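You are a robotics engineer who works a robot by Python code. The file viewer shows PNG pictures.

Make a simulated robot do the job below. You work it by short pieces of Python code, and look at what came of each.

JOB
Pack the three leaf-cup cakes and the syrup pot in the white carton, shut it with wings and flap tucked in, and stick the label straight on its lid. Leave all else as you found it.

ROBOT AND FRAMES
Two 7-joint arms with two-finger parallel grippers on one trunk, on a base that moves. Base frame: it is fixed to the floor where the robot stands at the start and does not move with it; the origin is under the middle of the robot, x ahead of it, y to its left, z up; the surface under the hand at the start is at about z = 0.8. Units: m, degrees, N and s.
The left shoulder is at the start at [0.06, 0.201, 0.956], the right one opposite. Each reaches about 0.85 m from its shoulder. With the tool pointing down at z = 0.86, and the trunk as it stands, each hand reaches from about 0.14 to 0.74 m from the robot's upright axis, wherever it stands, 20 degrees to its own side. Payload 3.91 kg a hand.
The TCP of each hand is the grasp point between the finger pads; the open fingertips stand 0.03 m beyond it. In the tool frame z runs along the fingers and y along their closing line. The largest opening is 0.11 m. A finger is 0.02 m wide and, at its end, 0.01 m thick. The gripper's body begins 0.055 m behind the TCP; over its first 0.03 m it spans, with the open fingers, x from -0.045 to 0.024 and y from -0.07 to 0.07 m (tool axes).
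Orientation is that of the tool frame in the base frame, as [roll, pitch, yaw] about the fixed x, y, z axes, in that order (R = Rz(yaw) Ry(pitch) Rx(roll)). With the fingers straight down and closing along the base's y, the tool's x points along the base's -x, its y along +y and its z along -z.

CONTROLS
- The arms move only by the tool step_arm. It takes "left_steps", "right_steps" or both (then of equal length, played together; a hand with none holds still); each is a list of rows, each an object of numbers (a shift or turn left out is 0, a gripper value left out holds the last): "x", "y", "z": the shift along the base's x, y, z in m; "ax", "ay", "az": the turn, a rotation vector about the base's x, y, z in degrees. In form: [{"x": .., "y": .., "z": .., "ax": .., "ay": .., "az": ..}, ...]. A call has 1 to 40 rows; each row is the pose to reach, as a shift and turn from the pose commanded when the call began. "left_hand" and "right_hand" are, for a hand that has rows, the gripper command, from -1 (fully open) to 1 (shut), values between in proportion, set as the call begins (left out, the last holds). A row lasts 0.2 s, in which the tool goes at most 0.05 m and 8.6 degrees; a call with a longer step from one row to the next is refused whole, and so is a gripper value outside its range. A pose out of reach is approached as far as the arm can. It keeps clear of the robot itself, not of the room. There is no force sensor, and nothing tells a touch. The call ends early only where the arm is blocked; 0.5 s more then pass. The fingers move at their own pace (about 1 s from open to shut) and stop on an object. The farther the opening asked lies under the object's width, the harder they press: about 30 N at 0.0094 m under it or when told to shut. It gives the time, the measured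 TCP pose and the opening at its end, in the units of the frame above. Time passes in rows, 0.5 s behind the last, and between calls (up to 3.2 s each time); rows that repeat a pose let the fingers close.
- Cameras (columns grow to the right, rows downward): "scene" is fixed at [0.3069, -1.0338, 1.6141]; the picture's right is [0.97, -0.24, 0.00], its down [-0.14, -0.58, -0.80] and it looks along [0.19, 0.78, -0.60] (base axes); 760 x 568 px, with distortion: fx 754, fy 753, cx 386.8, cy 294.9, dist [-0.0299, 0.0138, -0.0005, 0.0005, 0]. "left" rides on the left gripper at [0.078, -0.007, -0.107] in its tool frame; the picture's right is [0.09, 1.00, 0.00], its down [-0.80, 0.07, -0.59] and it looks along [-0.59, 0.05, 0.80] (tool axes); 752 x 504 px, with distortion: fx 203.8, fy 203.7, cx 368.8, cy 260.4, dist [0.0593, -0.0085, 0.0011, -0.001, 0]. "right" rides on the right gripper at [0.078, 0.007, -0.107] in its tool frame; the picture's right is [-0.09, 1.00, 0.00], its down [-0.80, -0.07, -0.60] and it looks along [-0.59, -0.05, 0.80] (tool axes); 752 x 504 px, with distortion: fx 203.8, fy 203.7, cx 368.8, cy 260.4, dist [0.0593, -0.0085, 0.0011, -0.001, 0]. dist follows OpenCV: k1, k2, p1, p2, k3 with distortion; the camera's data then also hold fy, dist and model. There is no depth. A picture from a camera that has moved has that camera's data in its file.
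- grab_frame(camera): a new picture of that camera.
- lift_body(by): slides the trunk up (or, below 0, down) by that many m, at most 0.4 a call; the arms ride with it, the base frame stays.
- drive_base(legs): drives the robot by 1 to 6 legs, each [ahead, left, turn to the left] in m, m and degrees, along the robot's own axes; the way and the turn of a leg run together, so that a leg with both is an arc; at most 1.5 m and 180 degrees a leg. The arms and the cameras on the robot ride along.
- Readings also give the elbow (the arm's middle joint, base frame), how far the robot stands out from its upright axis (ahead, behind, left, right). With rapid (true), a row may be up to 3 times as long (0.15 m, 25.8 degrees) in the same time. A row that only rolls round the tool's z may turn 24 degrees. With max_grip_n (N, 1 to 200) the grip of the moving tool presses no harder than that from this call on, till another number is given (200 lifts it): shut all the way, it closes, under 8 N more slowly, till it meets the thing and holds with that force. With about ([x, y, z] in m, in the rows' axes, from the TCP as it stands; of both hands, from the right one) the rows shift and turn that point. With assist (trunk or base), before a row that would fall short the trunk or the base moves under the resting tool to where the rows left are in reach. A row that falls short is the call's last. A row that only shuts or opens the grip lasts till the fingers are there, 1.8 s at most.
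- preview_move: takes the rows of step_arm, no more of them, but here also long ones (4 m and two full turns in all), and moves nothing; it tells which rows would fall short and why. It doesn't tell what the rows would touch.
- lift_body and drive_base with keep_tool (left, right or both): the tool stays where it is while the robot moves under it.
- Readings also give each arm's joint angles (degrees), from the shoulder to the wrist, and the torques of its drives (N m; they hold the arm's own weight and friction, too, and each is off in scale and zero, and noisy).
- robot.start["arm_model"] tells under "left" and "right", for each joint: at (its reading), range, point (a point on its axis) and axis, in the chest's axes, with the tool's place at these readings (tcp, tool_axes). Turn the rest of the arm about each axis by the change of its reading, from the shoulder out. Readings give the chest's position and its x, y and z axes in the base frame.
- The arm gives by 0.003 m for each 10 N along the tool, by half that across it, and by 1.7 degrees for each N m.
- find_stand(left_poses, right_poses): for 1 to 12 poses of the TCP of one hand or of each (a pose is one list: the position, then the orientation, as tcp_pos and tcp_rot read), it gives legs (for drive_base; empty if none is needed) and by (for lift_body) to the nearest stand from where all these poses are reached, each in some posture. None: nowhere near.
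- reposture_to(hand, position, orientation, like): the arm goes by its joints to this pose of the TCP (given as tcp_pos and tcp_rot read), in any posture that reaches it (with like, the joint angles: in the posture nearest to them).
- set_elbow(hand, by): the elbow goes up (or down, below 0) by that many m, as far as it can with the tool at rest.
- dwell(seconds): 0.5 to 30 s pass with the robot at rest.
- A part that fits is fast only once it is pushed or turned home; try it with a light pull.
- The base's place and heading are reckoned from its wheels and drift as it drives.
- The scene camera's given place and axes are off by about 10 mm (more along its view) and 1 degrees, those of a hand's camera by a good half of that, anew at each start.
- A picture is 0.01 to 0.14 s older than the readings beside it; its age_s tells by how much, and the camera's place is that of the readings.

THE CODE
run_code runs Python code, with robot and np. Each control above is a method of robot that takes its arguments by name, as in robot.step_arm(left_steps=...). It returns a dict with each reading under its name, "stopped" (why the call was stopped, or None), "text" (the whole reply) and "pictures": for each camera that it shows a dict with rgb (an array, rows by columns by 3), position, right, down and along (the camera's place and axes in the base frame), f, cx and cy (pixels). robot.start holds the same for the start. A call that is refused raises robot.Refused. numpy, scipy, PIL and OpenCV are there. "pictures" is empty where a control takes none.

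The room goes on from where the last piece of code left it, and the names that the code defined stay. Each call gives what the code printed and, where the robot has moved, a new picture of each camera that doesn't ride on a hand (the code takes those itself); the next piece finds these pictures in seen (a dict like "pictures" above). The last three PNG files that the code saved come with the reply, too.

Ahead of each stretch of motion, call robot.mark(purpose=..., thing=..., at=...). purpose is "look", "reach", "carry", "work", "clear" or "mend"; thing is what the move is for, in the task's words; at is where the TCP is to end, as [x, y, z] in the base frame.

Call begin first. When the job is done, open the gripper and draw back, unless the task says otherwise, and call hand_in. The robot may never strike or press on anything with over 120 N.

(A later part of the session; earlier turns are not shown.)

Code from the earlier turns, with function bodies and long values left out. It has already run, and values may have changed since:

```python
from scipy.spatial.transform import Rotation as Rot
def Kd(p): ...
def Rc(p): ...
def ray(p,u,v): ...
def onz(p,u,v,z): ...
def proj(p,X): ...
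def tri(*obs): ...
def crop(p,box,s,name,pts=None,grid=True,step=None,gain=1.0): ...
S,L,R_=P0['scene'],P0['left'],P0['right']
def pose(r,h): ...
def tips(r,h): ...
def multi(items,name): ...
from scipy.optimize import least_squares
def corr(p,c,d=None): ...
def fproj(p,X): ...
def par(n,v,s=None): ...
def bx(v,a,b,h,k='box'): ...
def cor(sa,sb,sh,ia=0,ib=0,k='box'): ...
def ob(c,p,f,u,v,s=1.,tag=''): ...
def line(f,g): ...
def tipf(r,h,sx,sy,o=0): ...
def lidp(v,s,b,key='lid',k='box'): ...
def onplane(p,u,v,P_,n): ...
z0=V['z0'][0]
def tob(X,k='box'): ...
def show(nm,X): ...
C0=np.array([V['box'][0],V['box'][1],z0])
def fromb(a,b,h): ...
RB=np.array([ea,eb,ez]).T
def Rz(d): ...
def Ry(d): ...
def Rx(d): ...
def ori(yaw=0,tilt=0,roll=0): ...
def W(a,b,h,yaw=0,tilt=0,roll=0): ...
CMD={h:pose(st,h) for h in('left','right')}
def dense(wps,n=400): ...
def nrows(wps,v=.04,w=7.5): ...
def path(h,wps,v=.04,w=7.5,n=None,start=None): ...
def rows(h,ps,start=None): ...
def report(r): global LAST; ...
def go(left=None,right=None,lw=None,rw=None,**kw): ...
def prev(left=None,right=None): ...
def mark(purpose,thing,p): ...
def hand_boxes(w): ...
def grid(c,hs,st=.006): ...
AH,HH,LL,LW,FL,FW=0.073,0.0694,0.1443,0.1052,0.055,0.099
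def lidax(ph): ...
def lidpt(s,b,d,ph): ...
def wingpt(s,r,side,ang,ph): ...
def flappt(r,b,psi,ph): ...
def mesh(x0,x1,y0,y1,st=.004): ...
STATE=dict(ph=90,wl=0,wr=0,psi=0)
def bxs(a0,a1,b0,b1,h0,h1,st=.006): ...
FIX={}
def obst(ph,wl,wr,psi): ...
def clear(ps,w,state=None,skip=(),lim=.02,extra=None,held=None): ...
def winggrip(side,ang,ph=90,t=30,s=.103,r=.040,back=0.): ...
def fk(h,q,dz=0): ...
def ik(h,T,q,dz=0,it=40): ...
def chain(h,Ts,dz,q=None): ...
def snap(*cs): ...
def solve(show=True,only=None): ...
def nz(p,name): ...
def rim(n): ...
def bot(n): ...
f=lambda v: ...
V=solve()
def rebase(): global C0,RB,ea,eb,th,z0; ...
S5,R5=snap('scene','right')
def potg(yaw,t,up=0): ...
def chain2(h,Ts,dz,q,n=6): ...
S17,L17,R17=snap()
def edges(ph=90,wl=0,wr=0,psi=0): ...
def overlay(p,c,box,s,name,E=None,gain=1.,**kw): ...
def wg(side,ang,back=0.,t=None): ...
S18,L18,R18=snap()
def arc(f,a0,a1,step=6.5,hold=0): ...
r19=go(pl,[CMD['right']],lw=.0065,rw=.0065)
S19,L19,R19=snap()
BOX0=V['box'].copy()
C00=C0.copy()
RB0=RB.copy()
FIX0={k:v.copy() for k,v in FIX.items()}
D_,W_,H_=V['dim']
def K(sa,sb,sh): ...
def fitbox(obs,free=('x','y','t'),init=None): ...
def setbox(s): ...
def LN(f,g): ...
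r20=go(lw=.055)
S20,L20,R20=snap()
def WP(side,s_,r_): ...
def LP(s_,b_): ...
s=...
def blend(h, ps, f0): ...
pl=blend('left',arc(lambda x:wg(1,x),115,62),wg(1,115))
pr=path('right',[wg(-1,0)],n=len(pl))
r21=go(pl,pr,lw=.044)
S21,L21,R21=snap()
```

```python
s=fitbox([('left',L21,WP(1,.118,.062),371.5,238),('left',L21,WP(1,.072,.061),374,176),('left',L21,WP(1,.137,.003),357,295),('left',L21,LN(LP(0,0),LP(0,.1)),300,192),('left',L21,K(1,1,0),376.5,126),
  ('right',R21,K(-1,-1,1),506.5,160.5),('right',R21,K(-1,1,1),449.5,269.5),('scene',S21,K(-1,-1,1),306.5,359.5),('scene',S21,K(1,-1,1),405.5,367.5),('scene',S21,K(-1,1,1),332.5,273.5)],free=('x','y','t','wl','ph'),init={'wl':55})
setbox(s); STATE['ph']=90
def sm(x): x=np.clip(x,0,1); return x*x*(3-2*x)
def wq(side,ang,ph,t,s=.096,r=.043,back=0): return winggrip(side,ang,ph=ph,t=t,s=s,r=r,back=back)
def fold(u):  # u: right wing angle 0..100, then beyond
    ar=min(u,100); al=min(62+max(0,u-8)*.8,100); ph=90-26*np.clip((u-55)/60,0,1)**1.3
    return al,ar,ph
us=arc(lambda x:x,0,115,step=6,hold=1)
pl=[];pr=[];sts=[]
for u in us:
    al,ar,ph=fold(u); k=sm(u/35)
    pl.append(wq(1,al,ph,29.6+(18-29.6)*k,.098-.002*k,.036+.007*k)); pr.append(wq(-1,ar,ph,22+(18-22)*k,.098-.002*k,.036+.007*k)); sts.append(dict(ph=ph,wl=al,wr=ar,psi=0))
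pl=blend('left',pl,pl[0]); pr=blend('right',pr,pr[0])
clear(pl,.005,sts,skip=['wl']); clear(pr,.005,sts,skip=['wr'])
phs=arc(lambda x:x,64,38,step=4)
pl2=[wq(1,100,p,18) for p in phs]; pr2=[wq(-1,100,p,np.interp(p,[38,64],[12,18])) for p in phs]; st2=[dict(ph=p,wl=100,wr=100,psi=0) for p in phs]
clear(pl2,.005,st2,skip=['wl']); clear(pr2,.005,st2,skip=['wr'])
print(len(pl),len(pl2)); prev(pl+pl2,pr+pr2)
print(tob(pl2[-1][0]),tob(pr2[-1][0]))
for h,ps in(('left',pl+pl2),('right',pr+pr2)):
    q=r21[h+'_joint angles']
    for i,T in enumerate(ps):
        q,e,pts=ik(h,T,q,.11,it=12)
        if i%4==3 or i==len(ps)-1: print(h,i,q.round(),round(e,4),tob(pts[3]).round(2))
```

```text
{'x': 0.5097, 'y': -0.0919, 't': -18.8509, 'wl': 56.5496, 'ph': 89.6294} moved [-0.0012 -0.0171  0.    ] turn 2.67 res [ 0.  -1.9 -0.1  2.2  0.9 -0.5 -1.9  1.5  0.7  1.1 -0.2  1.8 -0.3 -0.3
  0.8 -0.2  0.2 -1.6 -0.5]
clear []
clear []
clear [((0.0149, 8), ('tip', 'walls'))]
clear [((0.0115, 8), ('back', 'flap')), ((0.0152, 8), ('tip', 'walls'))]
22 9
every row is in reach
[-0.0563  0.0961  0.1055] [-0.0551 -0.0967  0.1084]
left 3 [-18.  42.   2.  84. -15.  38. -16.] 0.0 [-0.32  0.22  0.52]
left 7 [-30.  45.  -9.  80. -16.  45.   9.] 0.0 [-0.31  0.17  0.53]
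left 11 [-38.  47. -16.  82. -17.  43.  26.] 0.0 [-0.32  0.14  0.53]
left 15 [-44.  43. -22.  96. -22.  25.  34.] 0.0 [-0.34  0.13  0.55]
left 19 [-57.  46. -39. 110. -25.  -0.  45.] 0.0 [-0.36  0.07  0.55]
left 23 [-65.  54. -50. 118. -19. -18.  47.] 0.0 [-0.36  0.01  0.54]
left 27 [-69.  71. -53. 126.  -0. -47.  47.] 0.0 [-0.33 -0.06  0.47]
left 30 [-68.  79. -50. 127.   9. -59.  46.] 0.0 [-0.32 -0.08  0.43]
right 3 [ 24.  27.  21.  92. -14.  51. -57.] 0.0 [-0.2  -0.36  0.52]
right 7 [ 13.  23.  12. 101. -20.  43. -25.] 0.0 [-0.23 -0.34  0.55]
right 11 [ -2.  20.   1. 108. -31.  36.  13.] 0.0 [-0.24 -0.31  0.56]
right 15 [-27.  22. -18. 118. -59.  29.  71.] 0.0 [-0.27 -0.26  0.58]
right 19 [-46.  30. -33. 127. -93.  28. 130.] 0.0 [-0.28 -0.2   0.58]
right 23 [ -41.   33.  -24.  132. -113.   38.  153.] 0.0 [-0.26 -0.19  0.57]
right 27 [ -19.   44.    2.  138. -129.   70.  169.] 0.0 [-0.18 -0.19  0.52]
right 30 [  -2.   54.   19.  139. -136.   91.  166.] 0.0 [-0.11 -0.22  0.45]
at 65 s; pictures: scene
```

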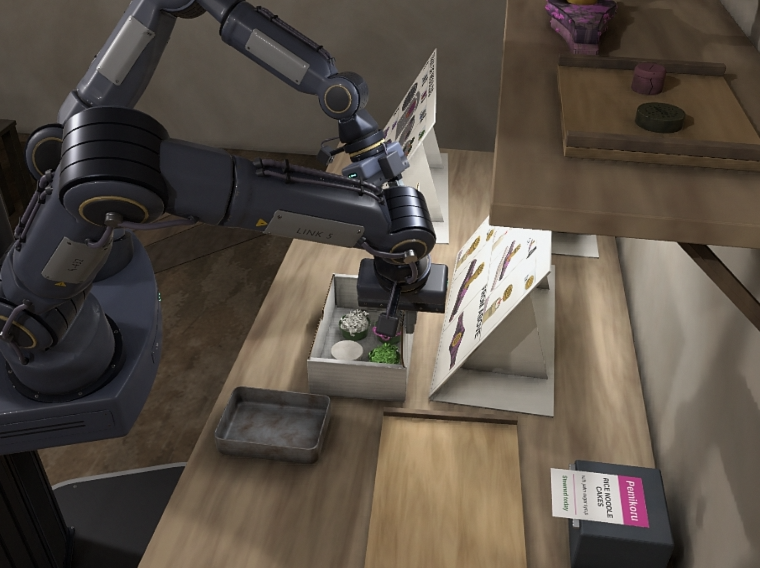

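```python
from scipy.ndimage import map_coordinates, gaussian_filter
SE={'Rbot':((-.06,-W_/2,0),(.065,-W_/2,0)),'Rtop':((-.065,-W_/2,H_),(.0,-W_/2,H_)),'Rfront':((-D_/2,-W_/2,.008),(-D_/2,-W_/2,.062)),'Rback':((D_/2,-W_/2,.004),(D_/2,-W_/2,.022)),'Ltop':((-.068,W_/2,H_),(-.04,W_/2,H_)),'Ftop':((-D_/2,-.1,H_),(-D_/2,-.02,H_)),'Ftop2':((-D_/2,.02,H_),(-D_/2,.1,H_))}
def prof(p,box,name,offs):
    q=corr(p,'scene'); A,B=np.array(SE[name]); X=np.array([box[0],box[1],z0])+np.linspace(A,B,30)@Rz(np.degrees(box[2])).T
    uv=fproj(q,X); t=uv[-1]-uv[0]; t/=np.linalg.norm(t); n=np.array([-t[1],t[0]])
    g=np.log(p['rgb'].astype(float)+8); pts=uv[:,None,:]+offs[None,:,None]*n
    v=np.stack([map_coordinates(g[...,c],[pts[...,1],pts[...,0]],order=1) for c in range(3)],-1)
    return [np.gradient(x.mean(0),axis=0) for x in(v[:15],v[15:])],uv,n
def track(p,names=None,box=None,ref=None):
    box=np.array(V['box'] if box is None else box); names=names or list(SE); ref=ref or (S5,BOX0)
    o=np.arange(-2.5,2.6,.25); big=np.arange(-7,7.1,.25)
    for it in range(3):
        rowsA=[];b=[];sc=[]
        for nm in names:
            T=prof(REF[nm],BOX0,nm,o)[0]; G,uv,n=prof(p,box,nm,big)
            for k in(0,1):
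                c=np.array([(G[k][i:i+len(o)]*T[k]).sum()/np.sqrt((G[k][i:i+len(o)]**2).sum()*(T[k]**2).sum()) for i in range(len(big)-len(o)+1)])
                i=c.argmax(); d=big[i]+2.5
                if 0<i<len(c)-1: d+=.25*.5*(c[i-1]-c[i+1])/(c[i-1]-2*c[i]+c[i+1])
                J=[]
                for e in np.diag([1e-3,1e-3,1e-2]):
                    J.append((prof(p,box+e,nm,o[:2])[1]-uv)[15*k:15*k+15].mean(0)@n/e.sum())
                if c[i]>.6: rowsA.append(J); b.append(d); sc.append(nm)
        A=np.array(rowsA);b=np.array(b); dx=least_squares(lambda x:A@x-b,np.zeros(3),loss='soft_l1',f_scale=.3,x_scale=[1e-3,1e-3,1e-2]).x; box=box+dx
    print('moved',(np.r_[box[:2],z0]-C00)@RB0,'turn %.2f'%np.degrees(box[2]-BOX0[2]),list(zip(sc,(A@dx-b).round(1).tolist())))
    return {**STATE,'x':box[0],'y':box[1],'t':np.degrees(box[2])}
REF={k:S18 for k in SE}
for p in(S20,S21): s=track(p)
setbox(s)
def pinch(ph,psi,rF=.032,sB=.04,b=0.,extra=0.):
    es,ed=lidax(ph); a=np.radians(psi); ef=es*np.cos(a)+ed*np.sin(a); nf=es*np.sin(a)-ed*np.cos(a)
    F=lidpt(LL,b,0,ph)+rF*ef+.0015*nf; B=lidpt(LL-sB,b,-.0015,ph)
    y=F-B; w=np.linalg.norm(y); y/=w; x=np.array([0,-1.,0]); z=np.cross(x,y)
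    return (fromb(*((F+B)/2-(.03+extra)*z)),RB@np.array([x,y,z]).T),w
for ph,psi in[(38,70),(32,85),(27,100),(24,110),(16,108)]:
    T,w=pinch(ph,psi); print(ph,psi,tob(T[0]),round(w,4),(RB.T@T[1])[:,2])
print(RB.T@ori(90))
```

```text
moved [ 0.0001 -0.0174  0.    ] turn 2.40 [('Rbot', -0.8), ('Rbot', 0.1), ('Rtop', 0.1), ('Rtop', -0.0), ('Rfront', 0.1), ('Rfront', -0.2), ('Rback', 0.0), ('Rback', 0.0), ('Ltop', -0.0), ('Ltop', 0.2), ('Ftop', -0.0), ('Ftop', 0.1), ('Ftop2', -0.0), ('Ftop2', -0.0)]
moved [ 0.0002 -0.0176  0.    ] turn 2.21 [('Rbot', -0.7), ('Rbot', 0.0), ('Rtop', 0.2), ('Rtop', 0.0), ('Rfront', 0.1), ('Rfront', -0.2), ('Rback', -0.0), ('Rback', 0.1), ('Ltop', -0.0), ('Ltop', 0.2), ('Ftop', -0.1), ('Ftop', 0.2), ('Ftop2', 0.0), ('Ftop2', -0.0)]
38 70 [-0.0341 -0.      0.1684] 0.0609 [-0.1275 -0.     -0.9918]
32 85 [-0.0443 -0.      0.1535] 0.0554 [ 0.0854 -0.     -0.9963]
27 100 [-0.0505 -0.      0.1403] 0.049 [ 0.2724 -0.     -0.9622]
24 110 [-0.0531  0.      0.1325] 0.0442 [ 0.3824  0.     -0.924 ]
16 108 [-0.0609 -0.      0.1144] 0.0452 [ 0.4965 -0.     -0.868 ]
[[-0. -1.  0.]
 [-1.  0.  0.]
 [ 0.  0. -1.]]
at 65 s; pictures: none, as the robot has not moved
```

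```python
def plan_fold():
    pl=[];pr=[];sts=[]
    for u in us:
        al,ar,ph=fold(u); k=sm(u/35)
        pl.append(wq(1,al,ph,29.6+(18-29.6)*k,.098-.002*k,.036+.007*k)); pr.append(wq(-1,ar,ph,22+(18-22)*k,.098-.002*k,.036+.007*k)); sts.append(dict(ph=ph,wl=al,wr=ar,psi=0))
    return blend('left',pl,pl[0]),blend('right',pr,pr[0]),sts
pl,pr,sts=plan_fold()
pl2=[wq(1,100,p,18) for p in phs]; pr2=[wq(-1,100,p,np.interp(p,[38,64],[12,18])) for p in phs]
out=wq(-1,100,38,12,back=.04)
mid=W(-.11,-.16,.19,25,40); up=W(-.07,-.09,.25,70,12); hov=W(-.04,0,.245,90,0)
rest=[out,mid,up,hov,pinch(38,70)[0]]
a=pl[1::2]+pl2[::2]; b=pr[1::2]+pr2[::2]+rest
prev(a,b)
Lout=wq(1,100,38,18,back=.045)
prev(a+[a[-1]]*5+[Lout,W(-.1,.2,.14,-15,45)],b+[b[-1]]*2+[pinch(27,100)[0],pinch(16,108)[0]])
```

```text
every row is in reach
every row is in reach
at 65 s; pictures: scene
```

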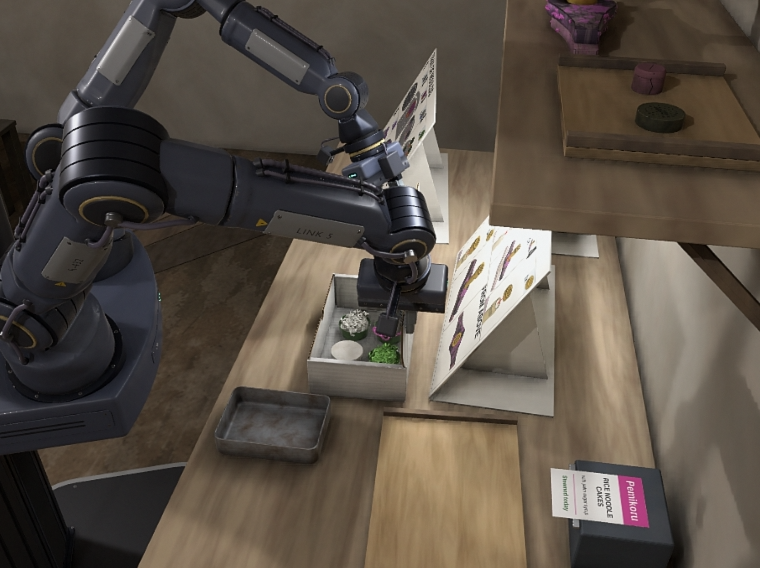

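```python
def fold(u):
    ar=min(u,102); al=min(60+max(0,u-8)*.8,100); ph=90-26*np.clip((u-55)/60,0,1)**1.3
    return al,ar,ph
us=arc(lambda x:x,0,115,step=6,hold=2)
pl=[];pr=[];sts=[]
for i,u in enumerate(us):
    al,ar,ph=fold(u); k=sm((i+1)/4)
    pl.append(wq(1,al,ph,29.6+(18-29.6)*k,.098-.002*k,.036+.007*k)); pr.append(wq(-1,ar,ph,22+(18-22)*k,.098-.002*k,.036+.007*k)); sts.append(dict(ph=ph,wl=al,wr=ar,psi=0))
prev(pl,pr)
mark('work','wings and lid of the carton',pr[-1][0])
r22=go(pl,pr,lw=.005)
STATE.update(ph=64,wl=96,wr=96)
S22,L22,R22=snap()
overlay(L22,'left',(200,60,500,310),4,'a.png',gain=1.3); overlay(R22,'right',(240,60,540,310),4,'b.png',gain=1.3)
s=track(S22)
```

```text
every row is in reach
t 70.5 stopped None
left box [-0.027   0.0965  0.1599] err [0.0004 0.0004 0.0012] ang 0.2 w 0.0057 [-60.7, 48.4, -43.6, 113.3, -24.4, -6.6, 46.9]
right box [-0.029  -0.0947  0.1605] err [-0.0019 -0.0003  0.0016] ang 0.3 w 0.0065 [-41.9, 29.9, -24.8, 129.3, -100.2, 35.1, 140.7]
moved [-0.0019 -0.0129  0.    ] turn 0.17 [('Rbot', 0.0), ('Rbot', 0.7), ('Rtop', -0.2), ('Rtop', -0.1), ('Rfront', 0.5), ('Rfront', -0.1), ('Rback', -0.1), ('Rback', 0.1), ('Ltop', -0.1), ('Ltop', 0.1), ('Ftop', -0.1), ('Ftop', -0.0), ('Ftop2', 2.2), ('Ftop2', -4.1)]
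at 70 s; pictures: scene, a.png, b.png
```

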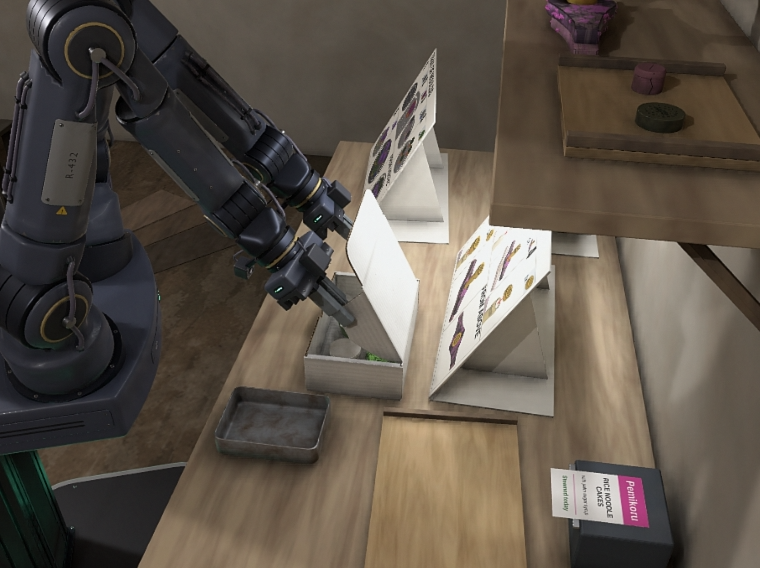

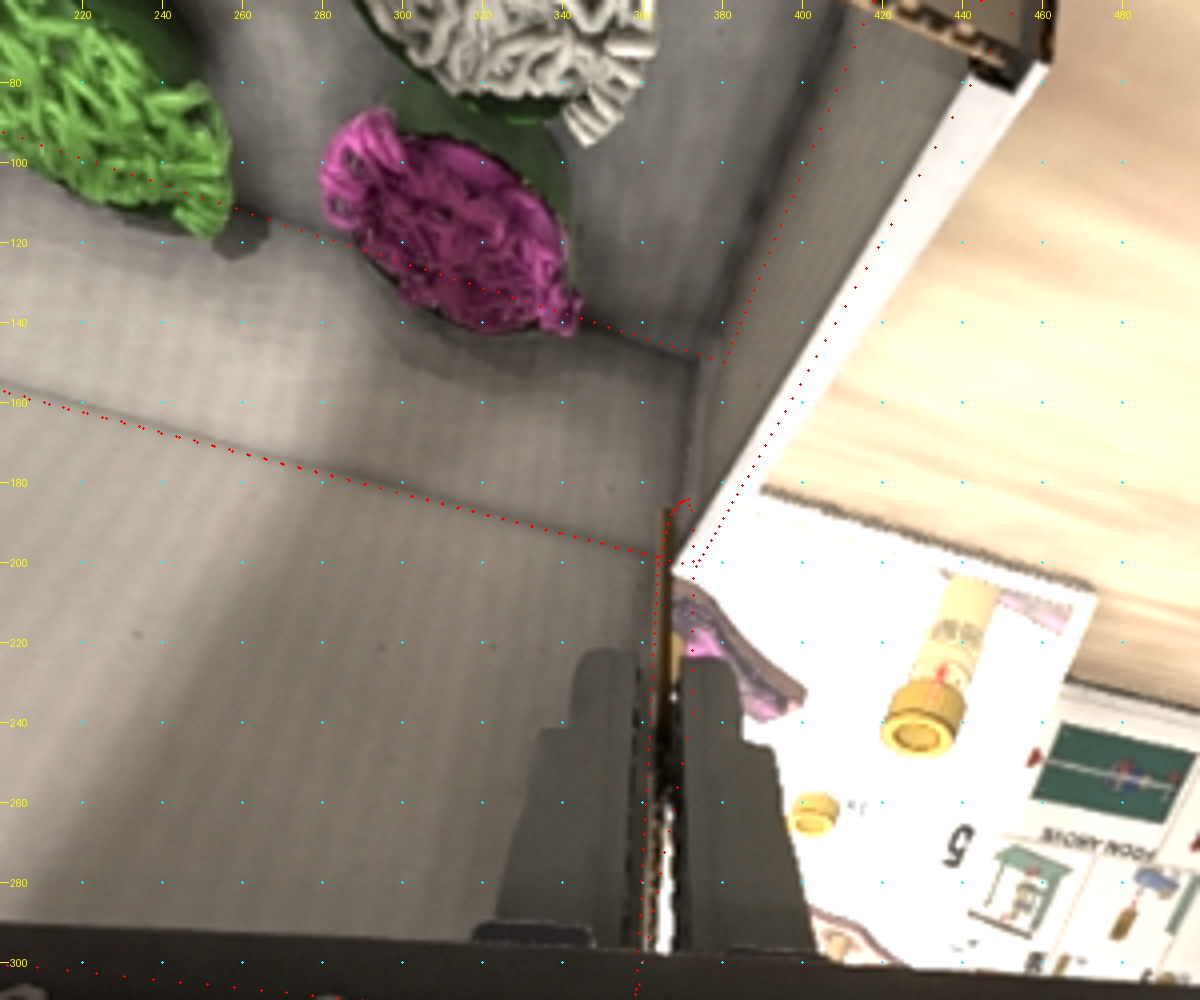

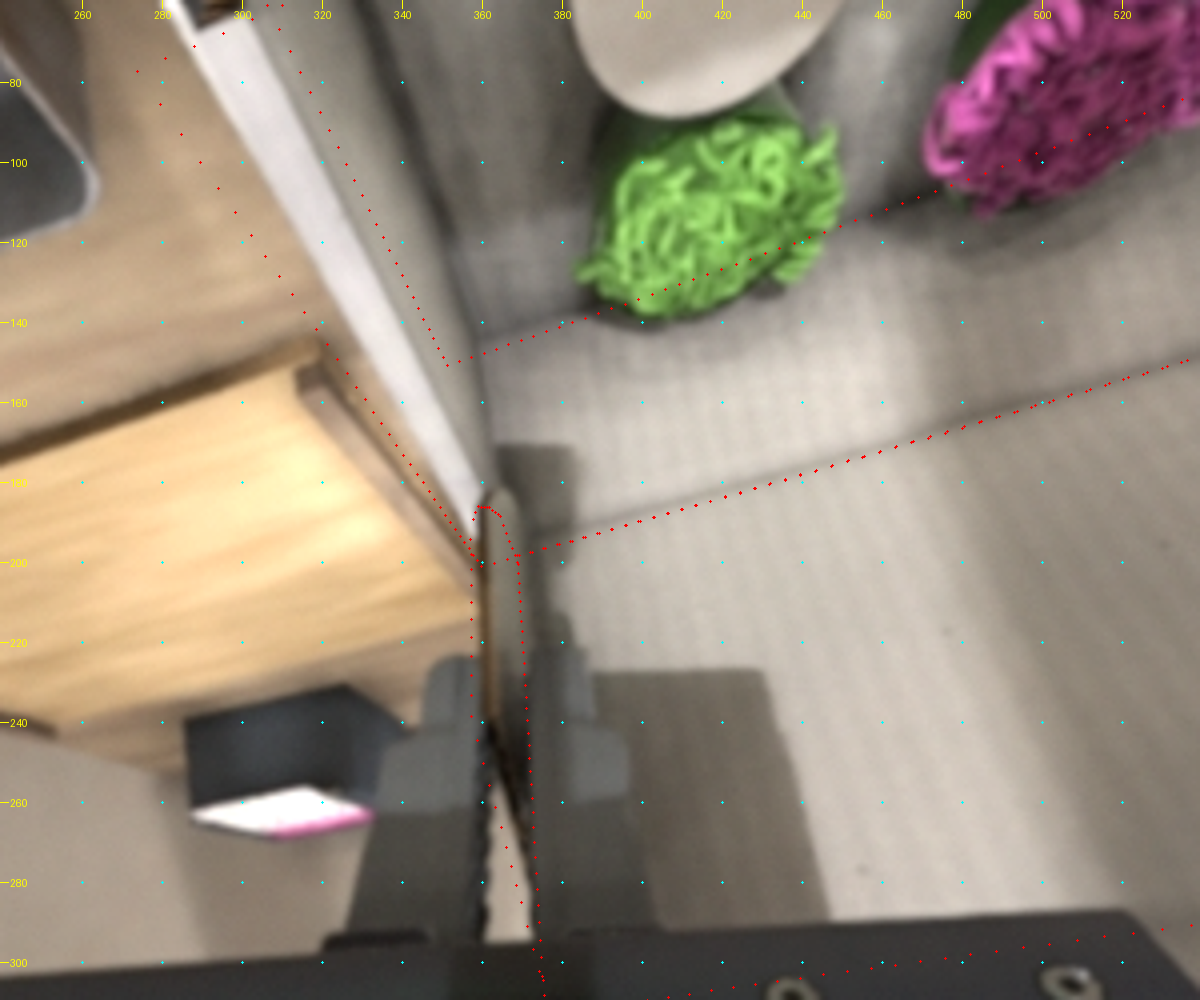

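```python
s=track(S22,names=['Rbot','Rtop','Rfront','Rback','Ltop','Ftop']); setbox(s)
crop(S22,(295,180,430,405),5,'c.png')
s2=fitbox([('left',L22,LN(WP(1,.072,.061),WP(1,.118,.062)),365.5,235),('left',L22,WP(1,.137,.003),361.5,296),('right',R22,WP(-1,.118,.062),361.5,240),('right',R22,LN(WP(-1,.072,.061),WP(-1,.118,.062)),361,205)],free=('wl','wr','ph'))
overlay(L22,'left',(200,60,500,310),4,'a.png',gain=1.3,wl=s2['wl'],ph=s2['ph']); overlay(R22,'right',(240,60,540,310),4,'b.png',gain=1.3,wr=s2['wr'],ph=s2['ph'])
overlay(S22,'scene',(295,180,430,405),5,'c.png',wl=s2['wl'],wr=s2['wr'],ph=s2['ph'])
for h in CMD: print(h,tob(CMD[h][0]),tob(wq(1 if h=='left' else -1,100,64,18)[0]))
```

```text
moved [-0.0022 -0.0128  0.    ] turn 0.35 [('Rbot', 0.0), ('Rbot', 0.6), ('Rtop', -0.1), ('Rtop', -0.2), ('Rfront', 0.5), ('Rfront', -0.1), ('Rback', -0.1), ('Rback', 0.1), ('Ltop', -0.1), ('Ltop', 0.2), ('Ftop', -0.1), ('Ftop', -0.2)]
{'wl': 104.9448, 'wr': 94.2587, 'ph': 64.4624} moved [-0.0022 -0.0128  0.    ] turn 0.35 res [-0.1  1.8 11.7  0.  -3.5 -0.7]
left [-0.0281  0.0904  0.1588] [-0.0274  0.0961  0.1588]
right [-0.0217 -0.1     0.1589] [-0.0274 -0.0961  0.1588]
at 70 s; pictures: a.png, b.png, c.png
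```

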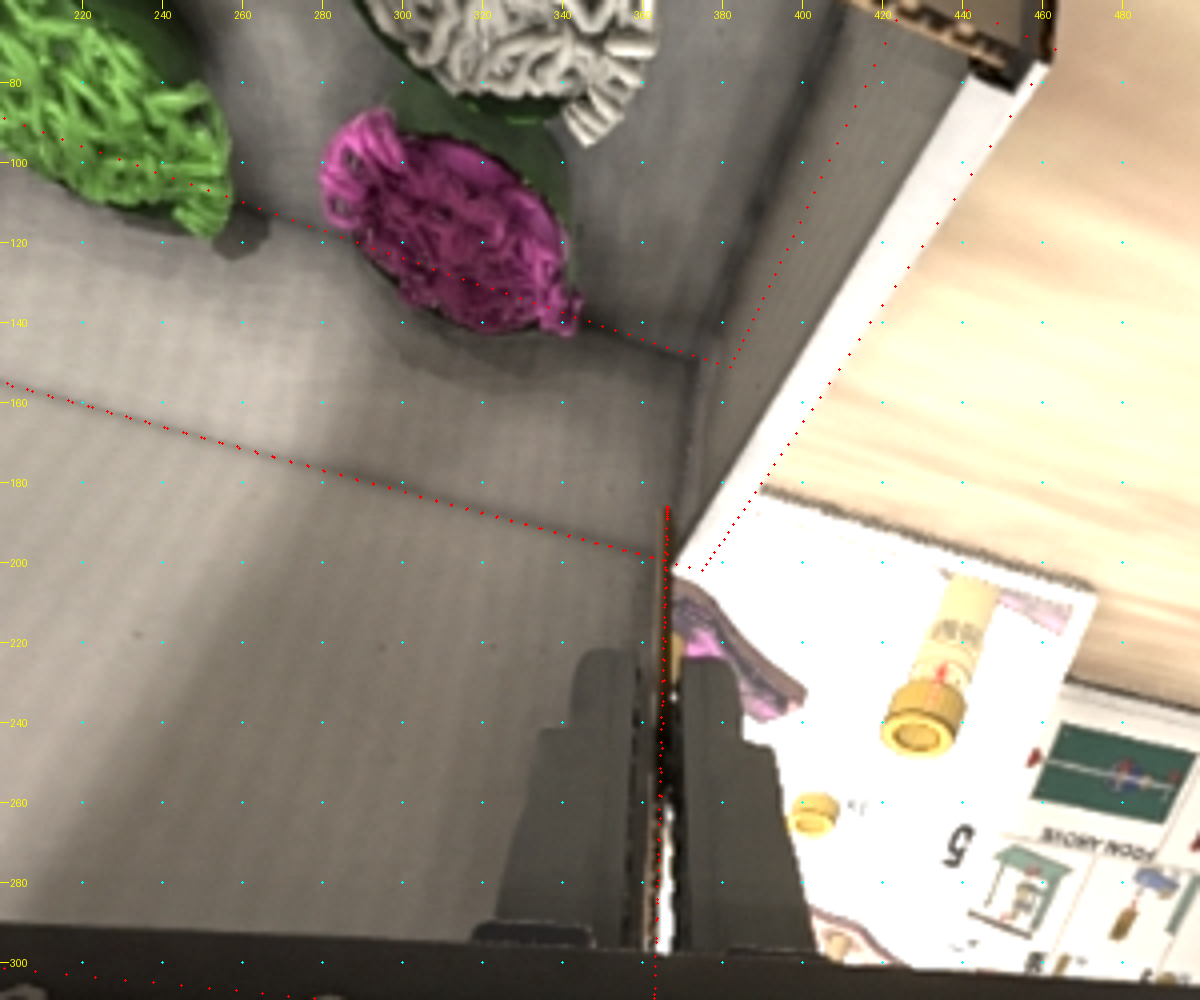

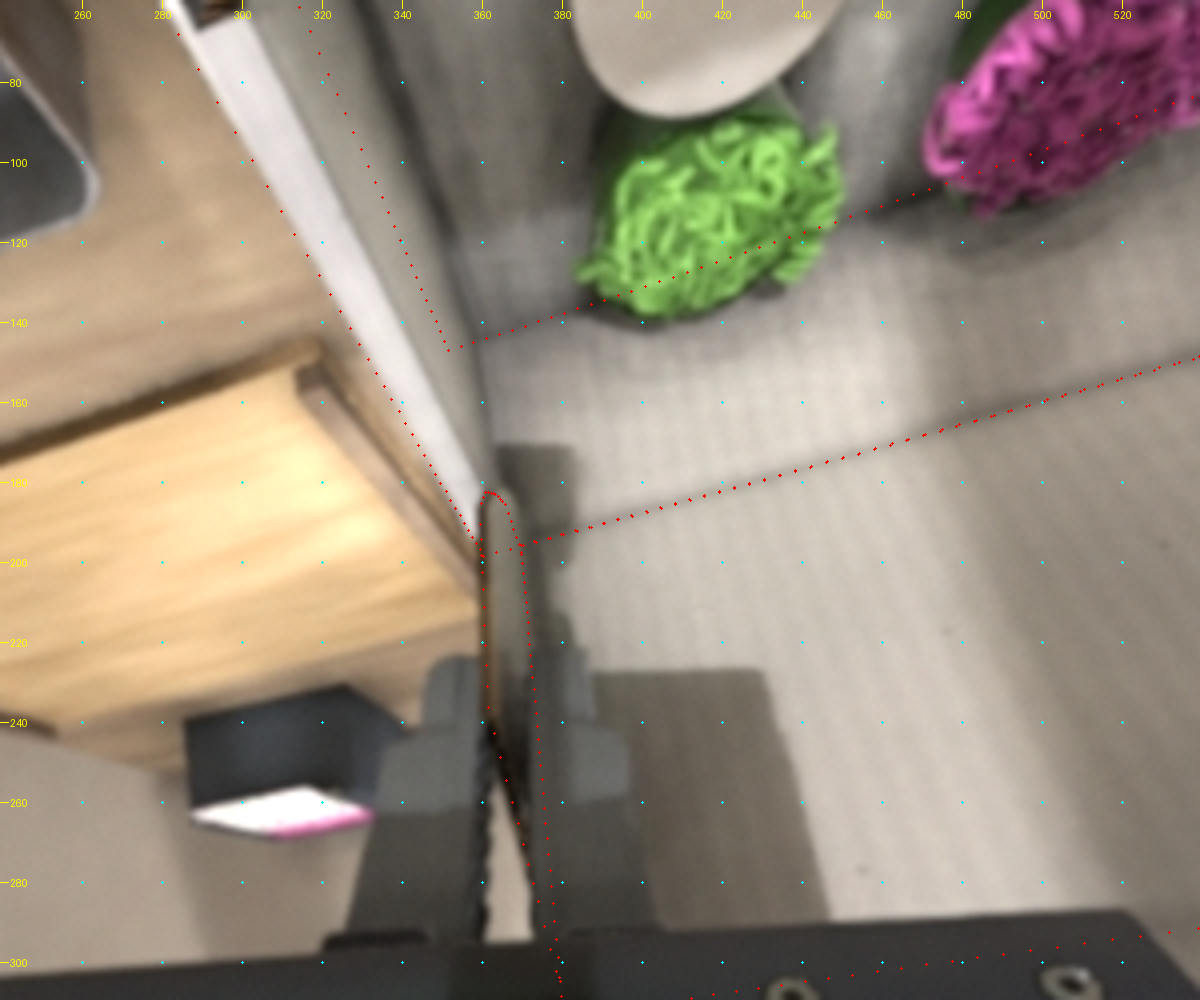

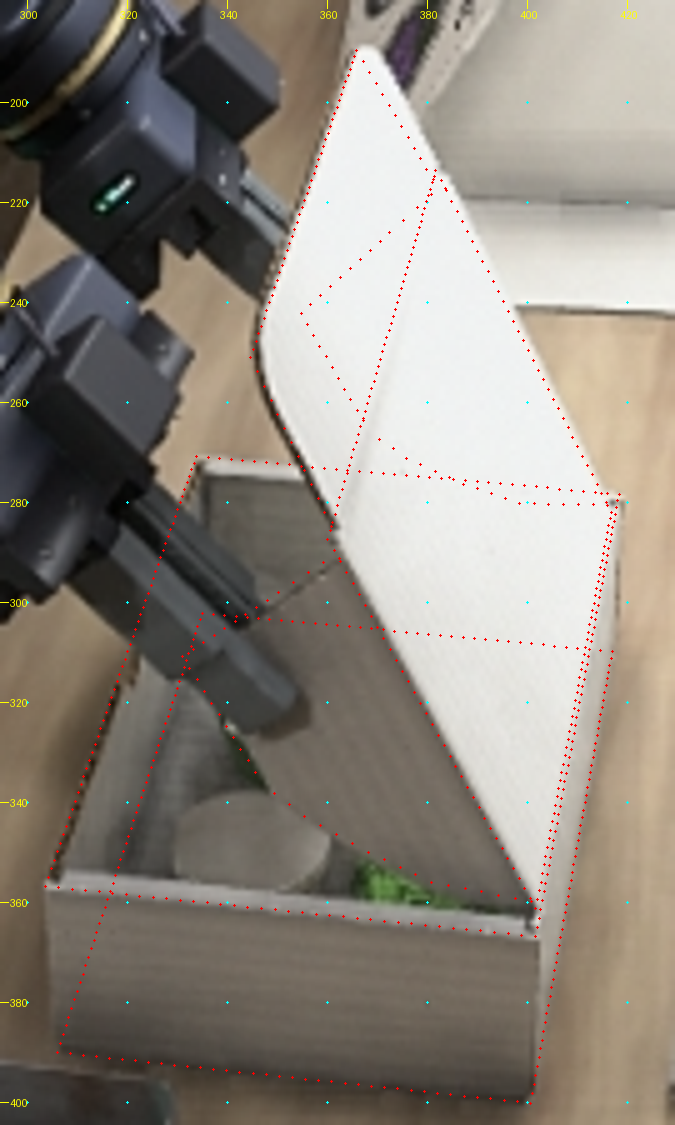

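```python
phs=arc(lambda x:x,64,38,step=3.5)
pl2=[wq(1,100,p,18) for p in phs]; pr2=[wq(-1,104,p,np.interp(p,[38,64],[15,18]),s=.094,r=.0385) for p in phs]; st2=[dict(ph=p,wl=99,wr=97,psi=0) for p in phs]
def blendn(h,ps,f0,m):
    dp=CMD[h][0]-f0[0]; dr=Rot.from_matrix(CMD[h][1]@f0[1].T).as_rotvec(); out=[]
    for i,(p,Rm) in enumerate(ps):
        k=max(0,1-(i+1)/m); out.append((p+dp*k,Rot.from_rotvec(dr*k).as_matrix()@Rm))
    return out
print(tob(wq(-1,104,64,18,s=.094,r=.0385)[0]))
pl2=blendn('left',pl2,wq(1,100,64,18),4); pr2=blendn('right',pr2,wq(-1,104,64,18,s=.094,r=.0385),3)
clear(pl2,.005,st2,skip=['wl']); clear(pr2,.005,st2,skip=['wr']); prev(pl2,pr2)
mark('work','wings and lid of the carton',pr2[-1][0])
r23=go(pl2,pr2)
STATE.update(ph=38,wl=99,wr=97)
S23,L23,R23=snap()
s=track(S23,names=['Rbot','Rtop','Rfront','Rback','Ftop']); setbox(s)
overlay(L23,'left',(200,60,500,310),4,'a.png',gain=1.3); overlay(R23,'right',(240,60,540,310),4,'b.png',gain=1.3); overlay(S23,'scene',(270,200,430,405),6,'c.png')
```

```text
[-0.0219 -0.0936  0.1592]
clear [((0.0149, 9), ('tip', 'walls'))]
clear [((0.0094, 9), ('back', 'flap')), ((0.0172, 9), ('tip', 'walls')), ((0.0193, 9), ('body', 'flap'))]
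every row is in reach
t 72.9 stopped None
left box [-0.0557  0.0946  0.1053] err [ 0.0006 -0.0016 -0.0002] ang 0.3 w 0.0059 [-66.1, 78.9, -51.2, 127.4, 4.8, -61.8, 46.5]
right box [-0.0524 -0.0946  0.1087] err [-0.0014 -0.0006 -0.001 ] ang 0.5 w 0.0063 [-7.1, 57.3, 18.0, 136.4, -130.3, 95.3, 172.9]
moved [-0.0063 -0.0128  0.    ] turn 2.29 [('Rbot', -0.2), ('Rbot', -0.2), ('Rtop', 0.6), ('Rtop', 0.0), ('Rfront', 0.1), ('Rfront', -0.5), ('Rback', -0.1), ('Rback', 0.2), ('Ftop', -0.7), ('Ftop', 3.3)]
at 73 s; pictures: scene, a.png, b.png, c.png
```

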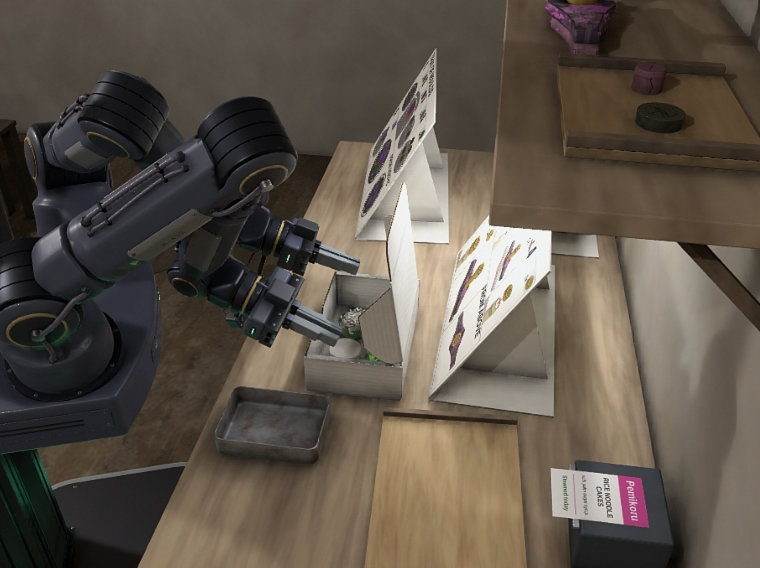

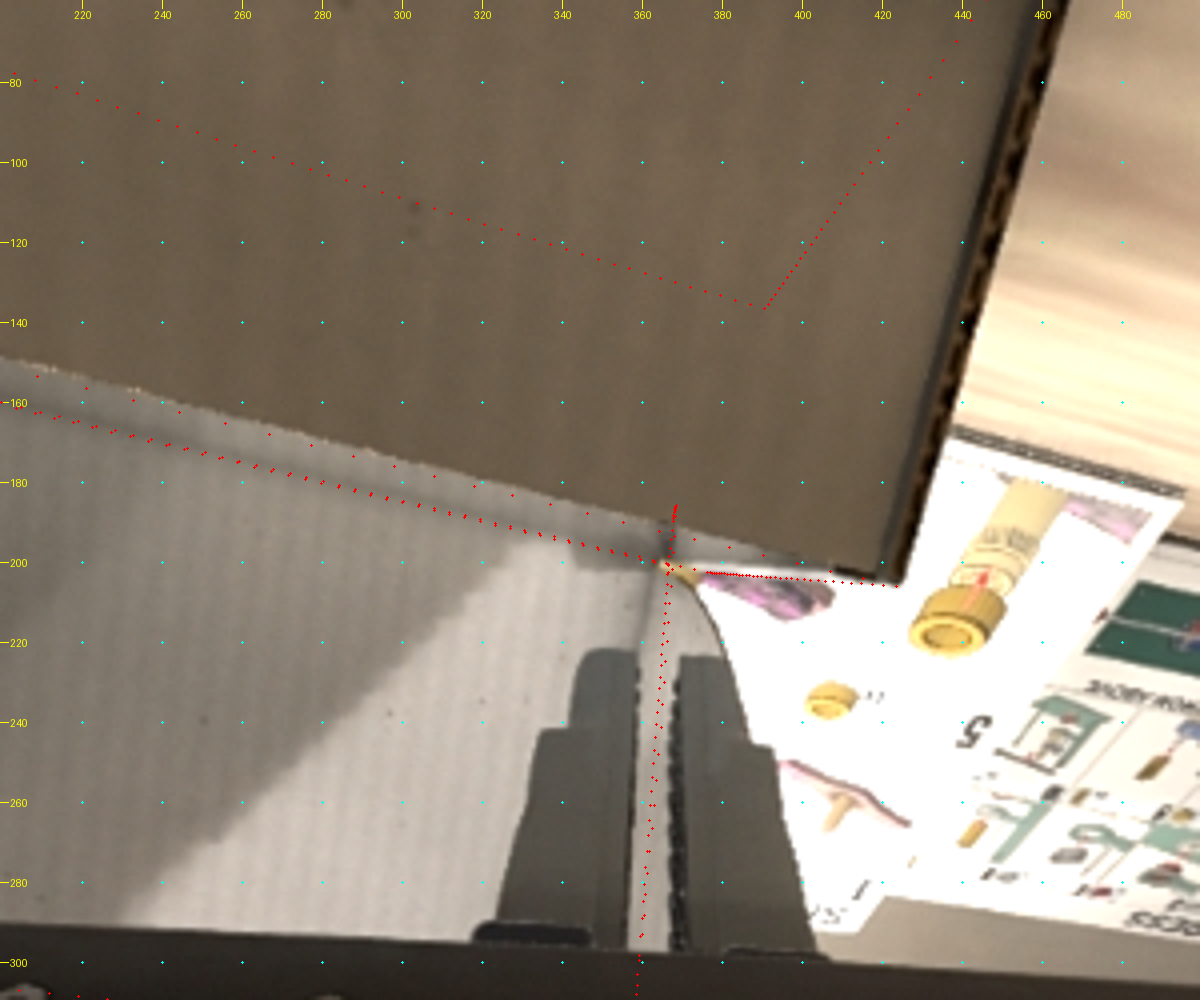

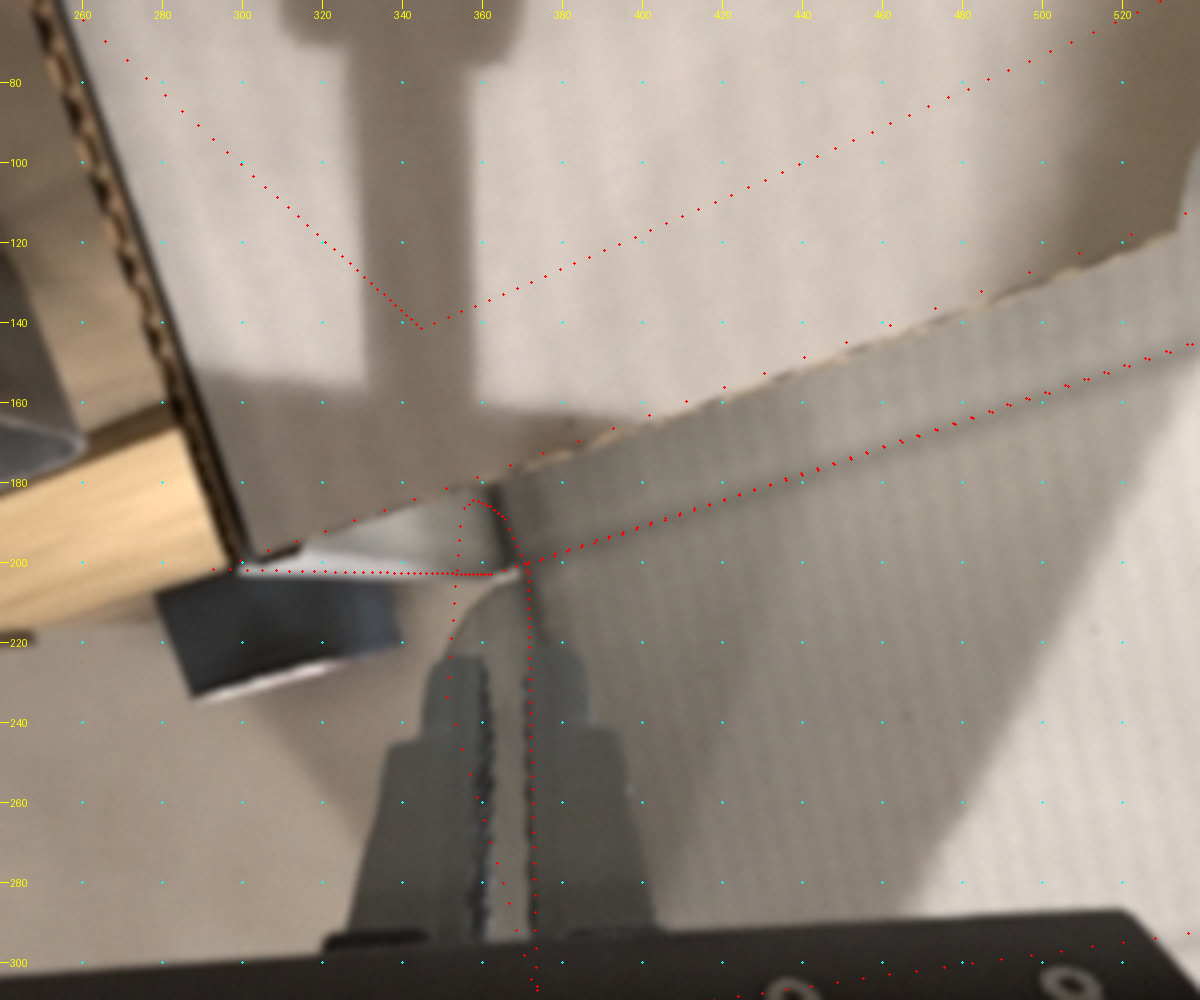

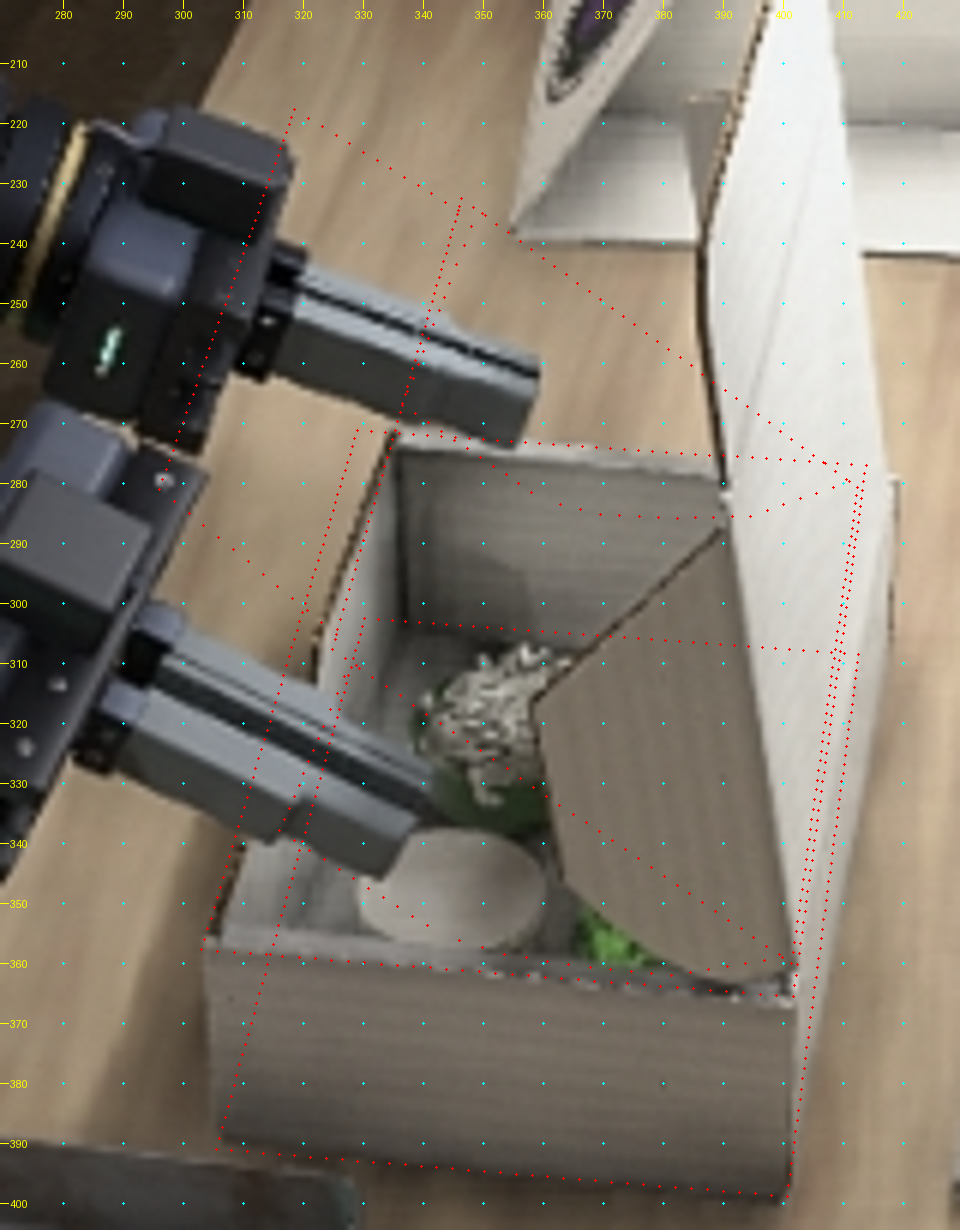

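```python
s=track(S23,names=['Rbot','Rfront','Rback','Ltop','Ftop2'],box=[s2['x'],s2['y'],np.radians(s2['t'])]); setbox(s)
crop(S23,(340,170,430,375),6,'c.png'); crop(L23,(100,150,500,320),4,'a.png',gain=1.2); crop(R23,(240,150,752,320),3,'b.png',gain=1.2)
```

```text
moved [-0.0021 -0.0131  0.    ] turn 0.26 [('Rbot', -0.3), ('Rbot', 0.6), ('Rfront', 0.5), ('Rfront', -0.1), ('Rback', -0.1), ('Rback', 0.0), ('Ltop', 0.5), ('Ltop', -0.5), ('Ftop2', 0.0), ('Ftop2', -0.1)]
at 73 s; pictures: c.png, a.png, b.png
```

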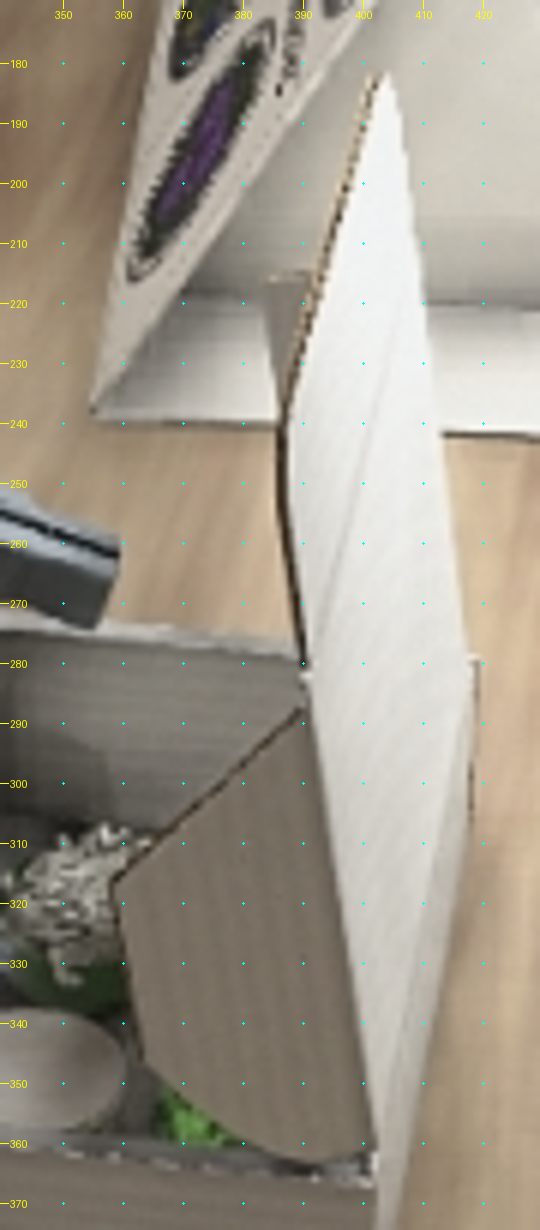

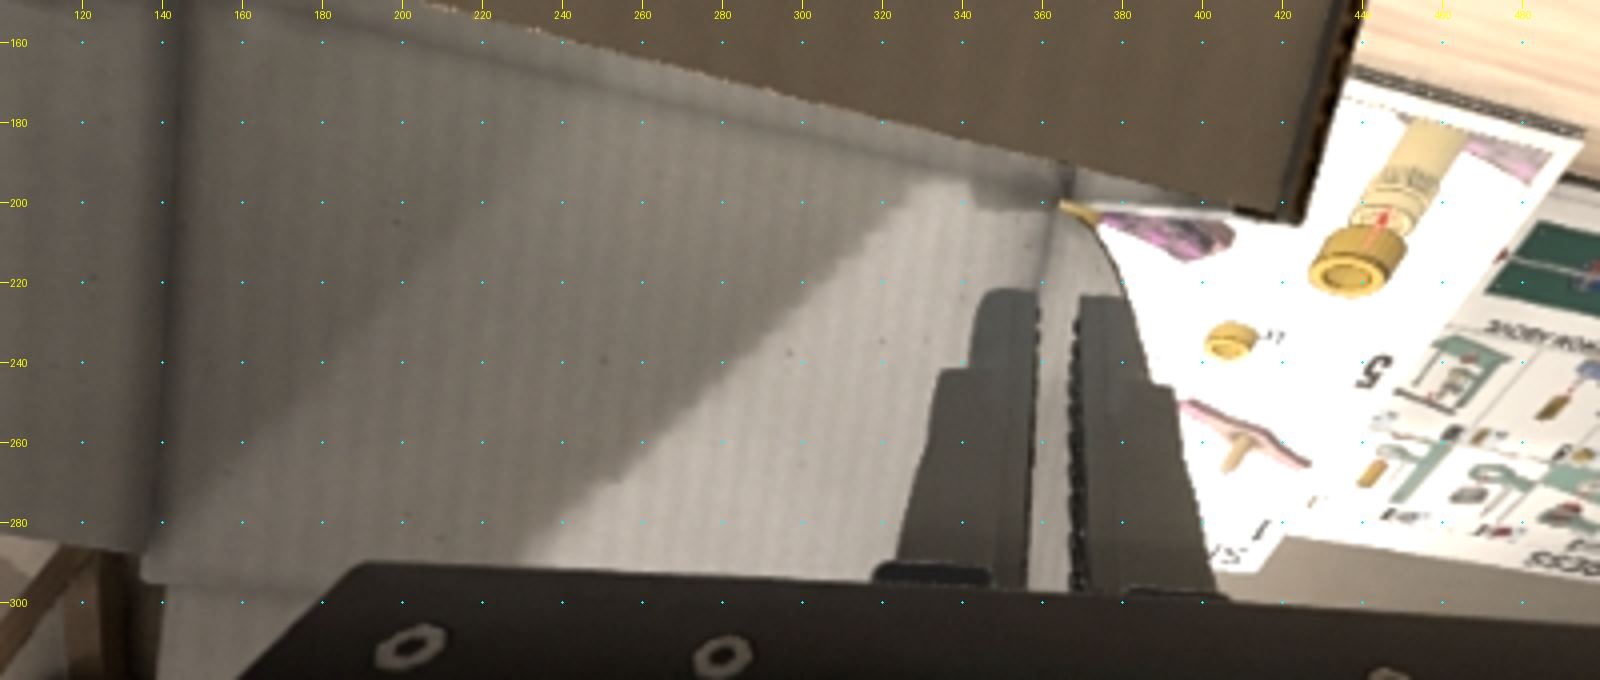

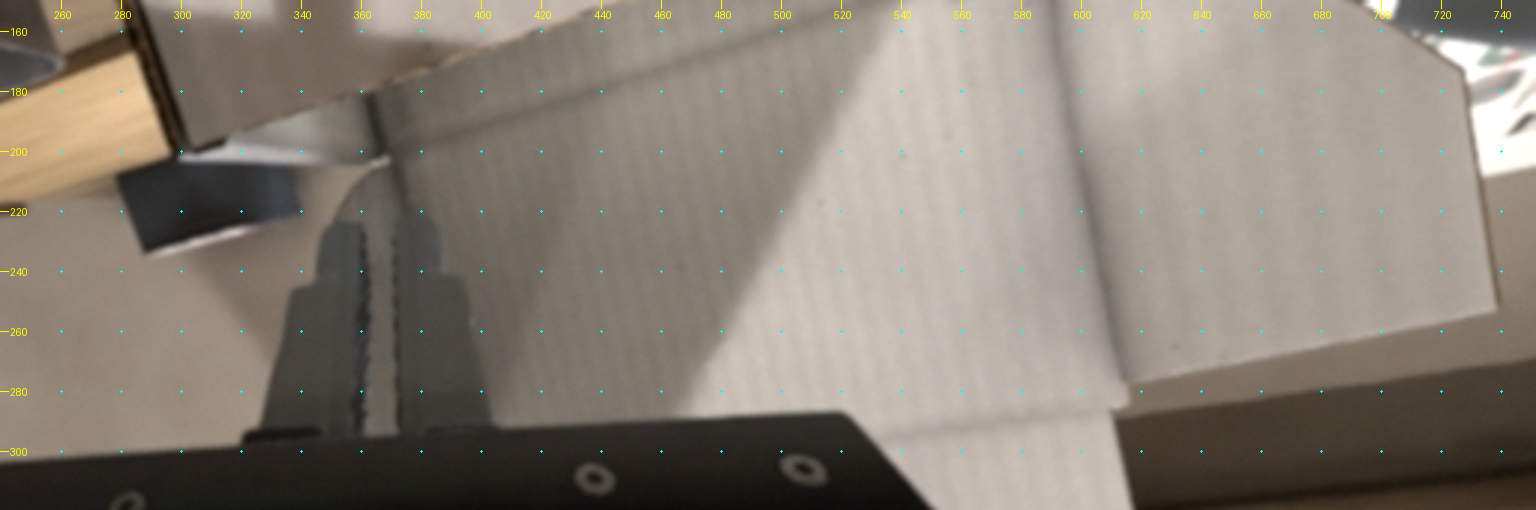

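```python
crop(L23,(0,100,200,320),5,'a.png',gain=1.4)
def WPv(side,sk,rk): return lambda s:wingpt(s[sk] if isinstance(sk,str) else sk,s[rk] if isinstance(rk,str) else rk,side,s['wl' if side>0 else 'wr'],s['ph'])
obs23=[('scene',S23,WPv(-1,'s1','r1'),358,316),('scene',S23,WPv(-1,'s2','r1'),363.5,346),('scene',S23,WPv(-1,'s3',.001),390.3,287.5),('scene',S23,WPv(1,'s1','r1'),383.3,216),
 ('right',R23,WPv(1,'s1','r1'),739,252),('right',R23,WPv(1,'s2','r1'),727.5,173),('right',R23,WPv(1,'s3',.001),615.5,277),('left',L23,WPv(-1,'s3',.001),135,287),
 ('right',R23,lambda s:lidpt(s['LL'],LW,0,s['ph']),616,285),('left',L23,lambda s:lidpt(s['LL'],-LW,0,s['ph']),135,295),('scene',S23,lambda s:lidpt(s['LL'],-LW,0,s['ph']),390.5,282),
 ('right',R23,lambda s:lidpt(s['LL']+.002,s['FW'],0,s['ph']),609.5,286.5),('left',L23,lambda s:lidpt(s['LL']+.002,-s['FW'],0,s['ph']),141,296)]
s3=fitbox(obs23,free=('wl','wr','ph','s1','s2','s3','r1','LL','FW'),init=dict(wl=55,wr=50,ph=81,s1=.118,s2=.072,s3=.137,r1=.062,LL=.144,FW=.099))
STATE.update(ph=s3['ph'],wl=s3['wl'],wr=s3['wr'])
overlay(S23,'scene',(290,170,430,405),5,'c.png'); overlay(R23,'right',(240,150,752,320),3,'b.png',gain=1.2)
```

```text
{'wl': 60.1744, 'wr': 47.31, 'ph': 82.6381, 's1': 0.1168, 's2': 0.064, 's3': 0.1376, 'r1': 0.0584, 'LL': 0.1454, 'FW': 0.1005} moved [-0.0021 -0.0131  0.    ] turn 0.26 res [ 0.6 -0.2  0.2 -0.8  0.4 -0.5 -0.8 -0.3 -0.4 -0.1  0.4 -0.3  0.8 -1.5
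 -0.1  1.2  0.3 -1.7  0.9  0.4  0.2  0.1  0.7 -0.3  0.6  1.7]
at 73 s; pictures: a.png, c.png, b.png
```

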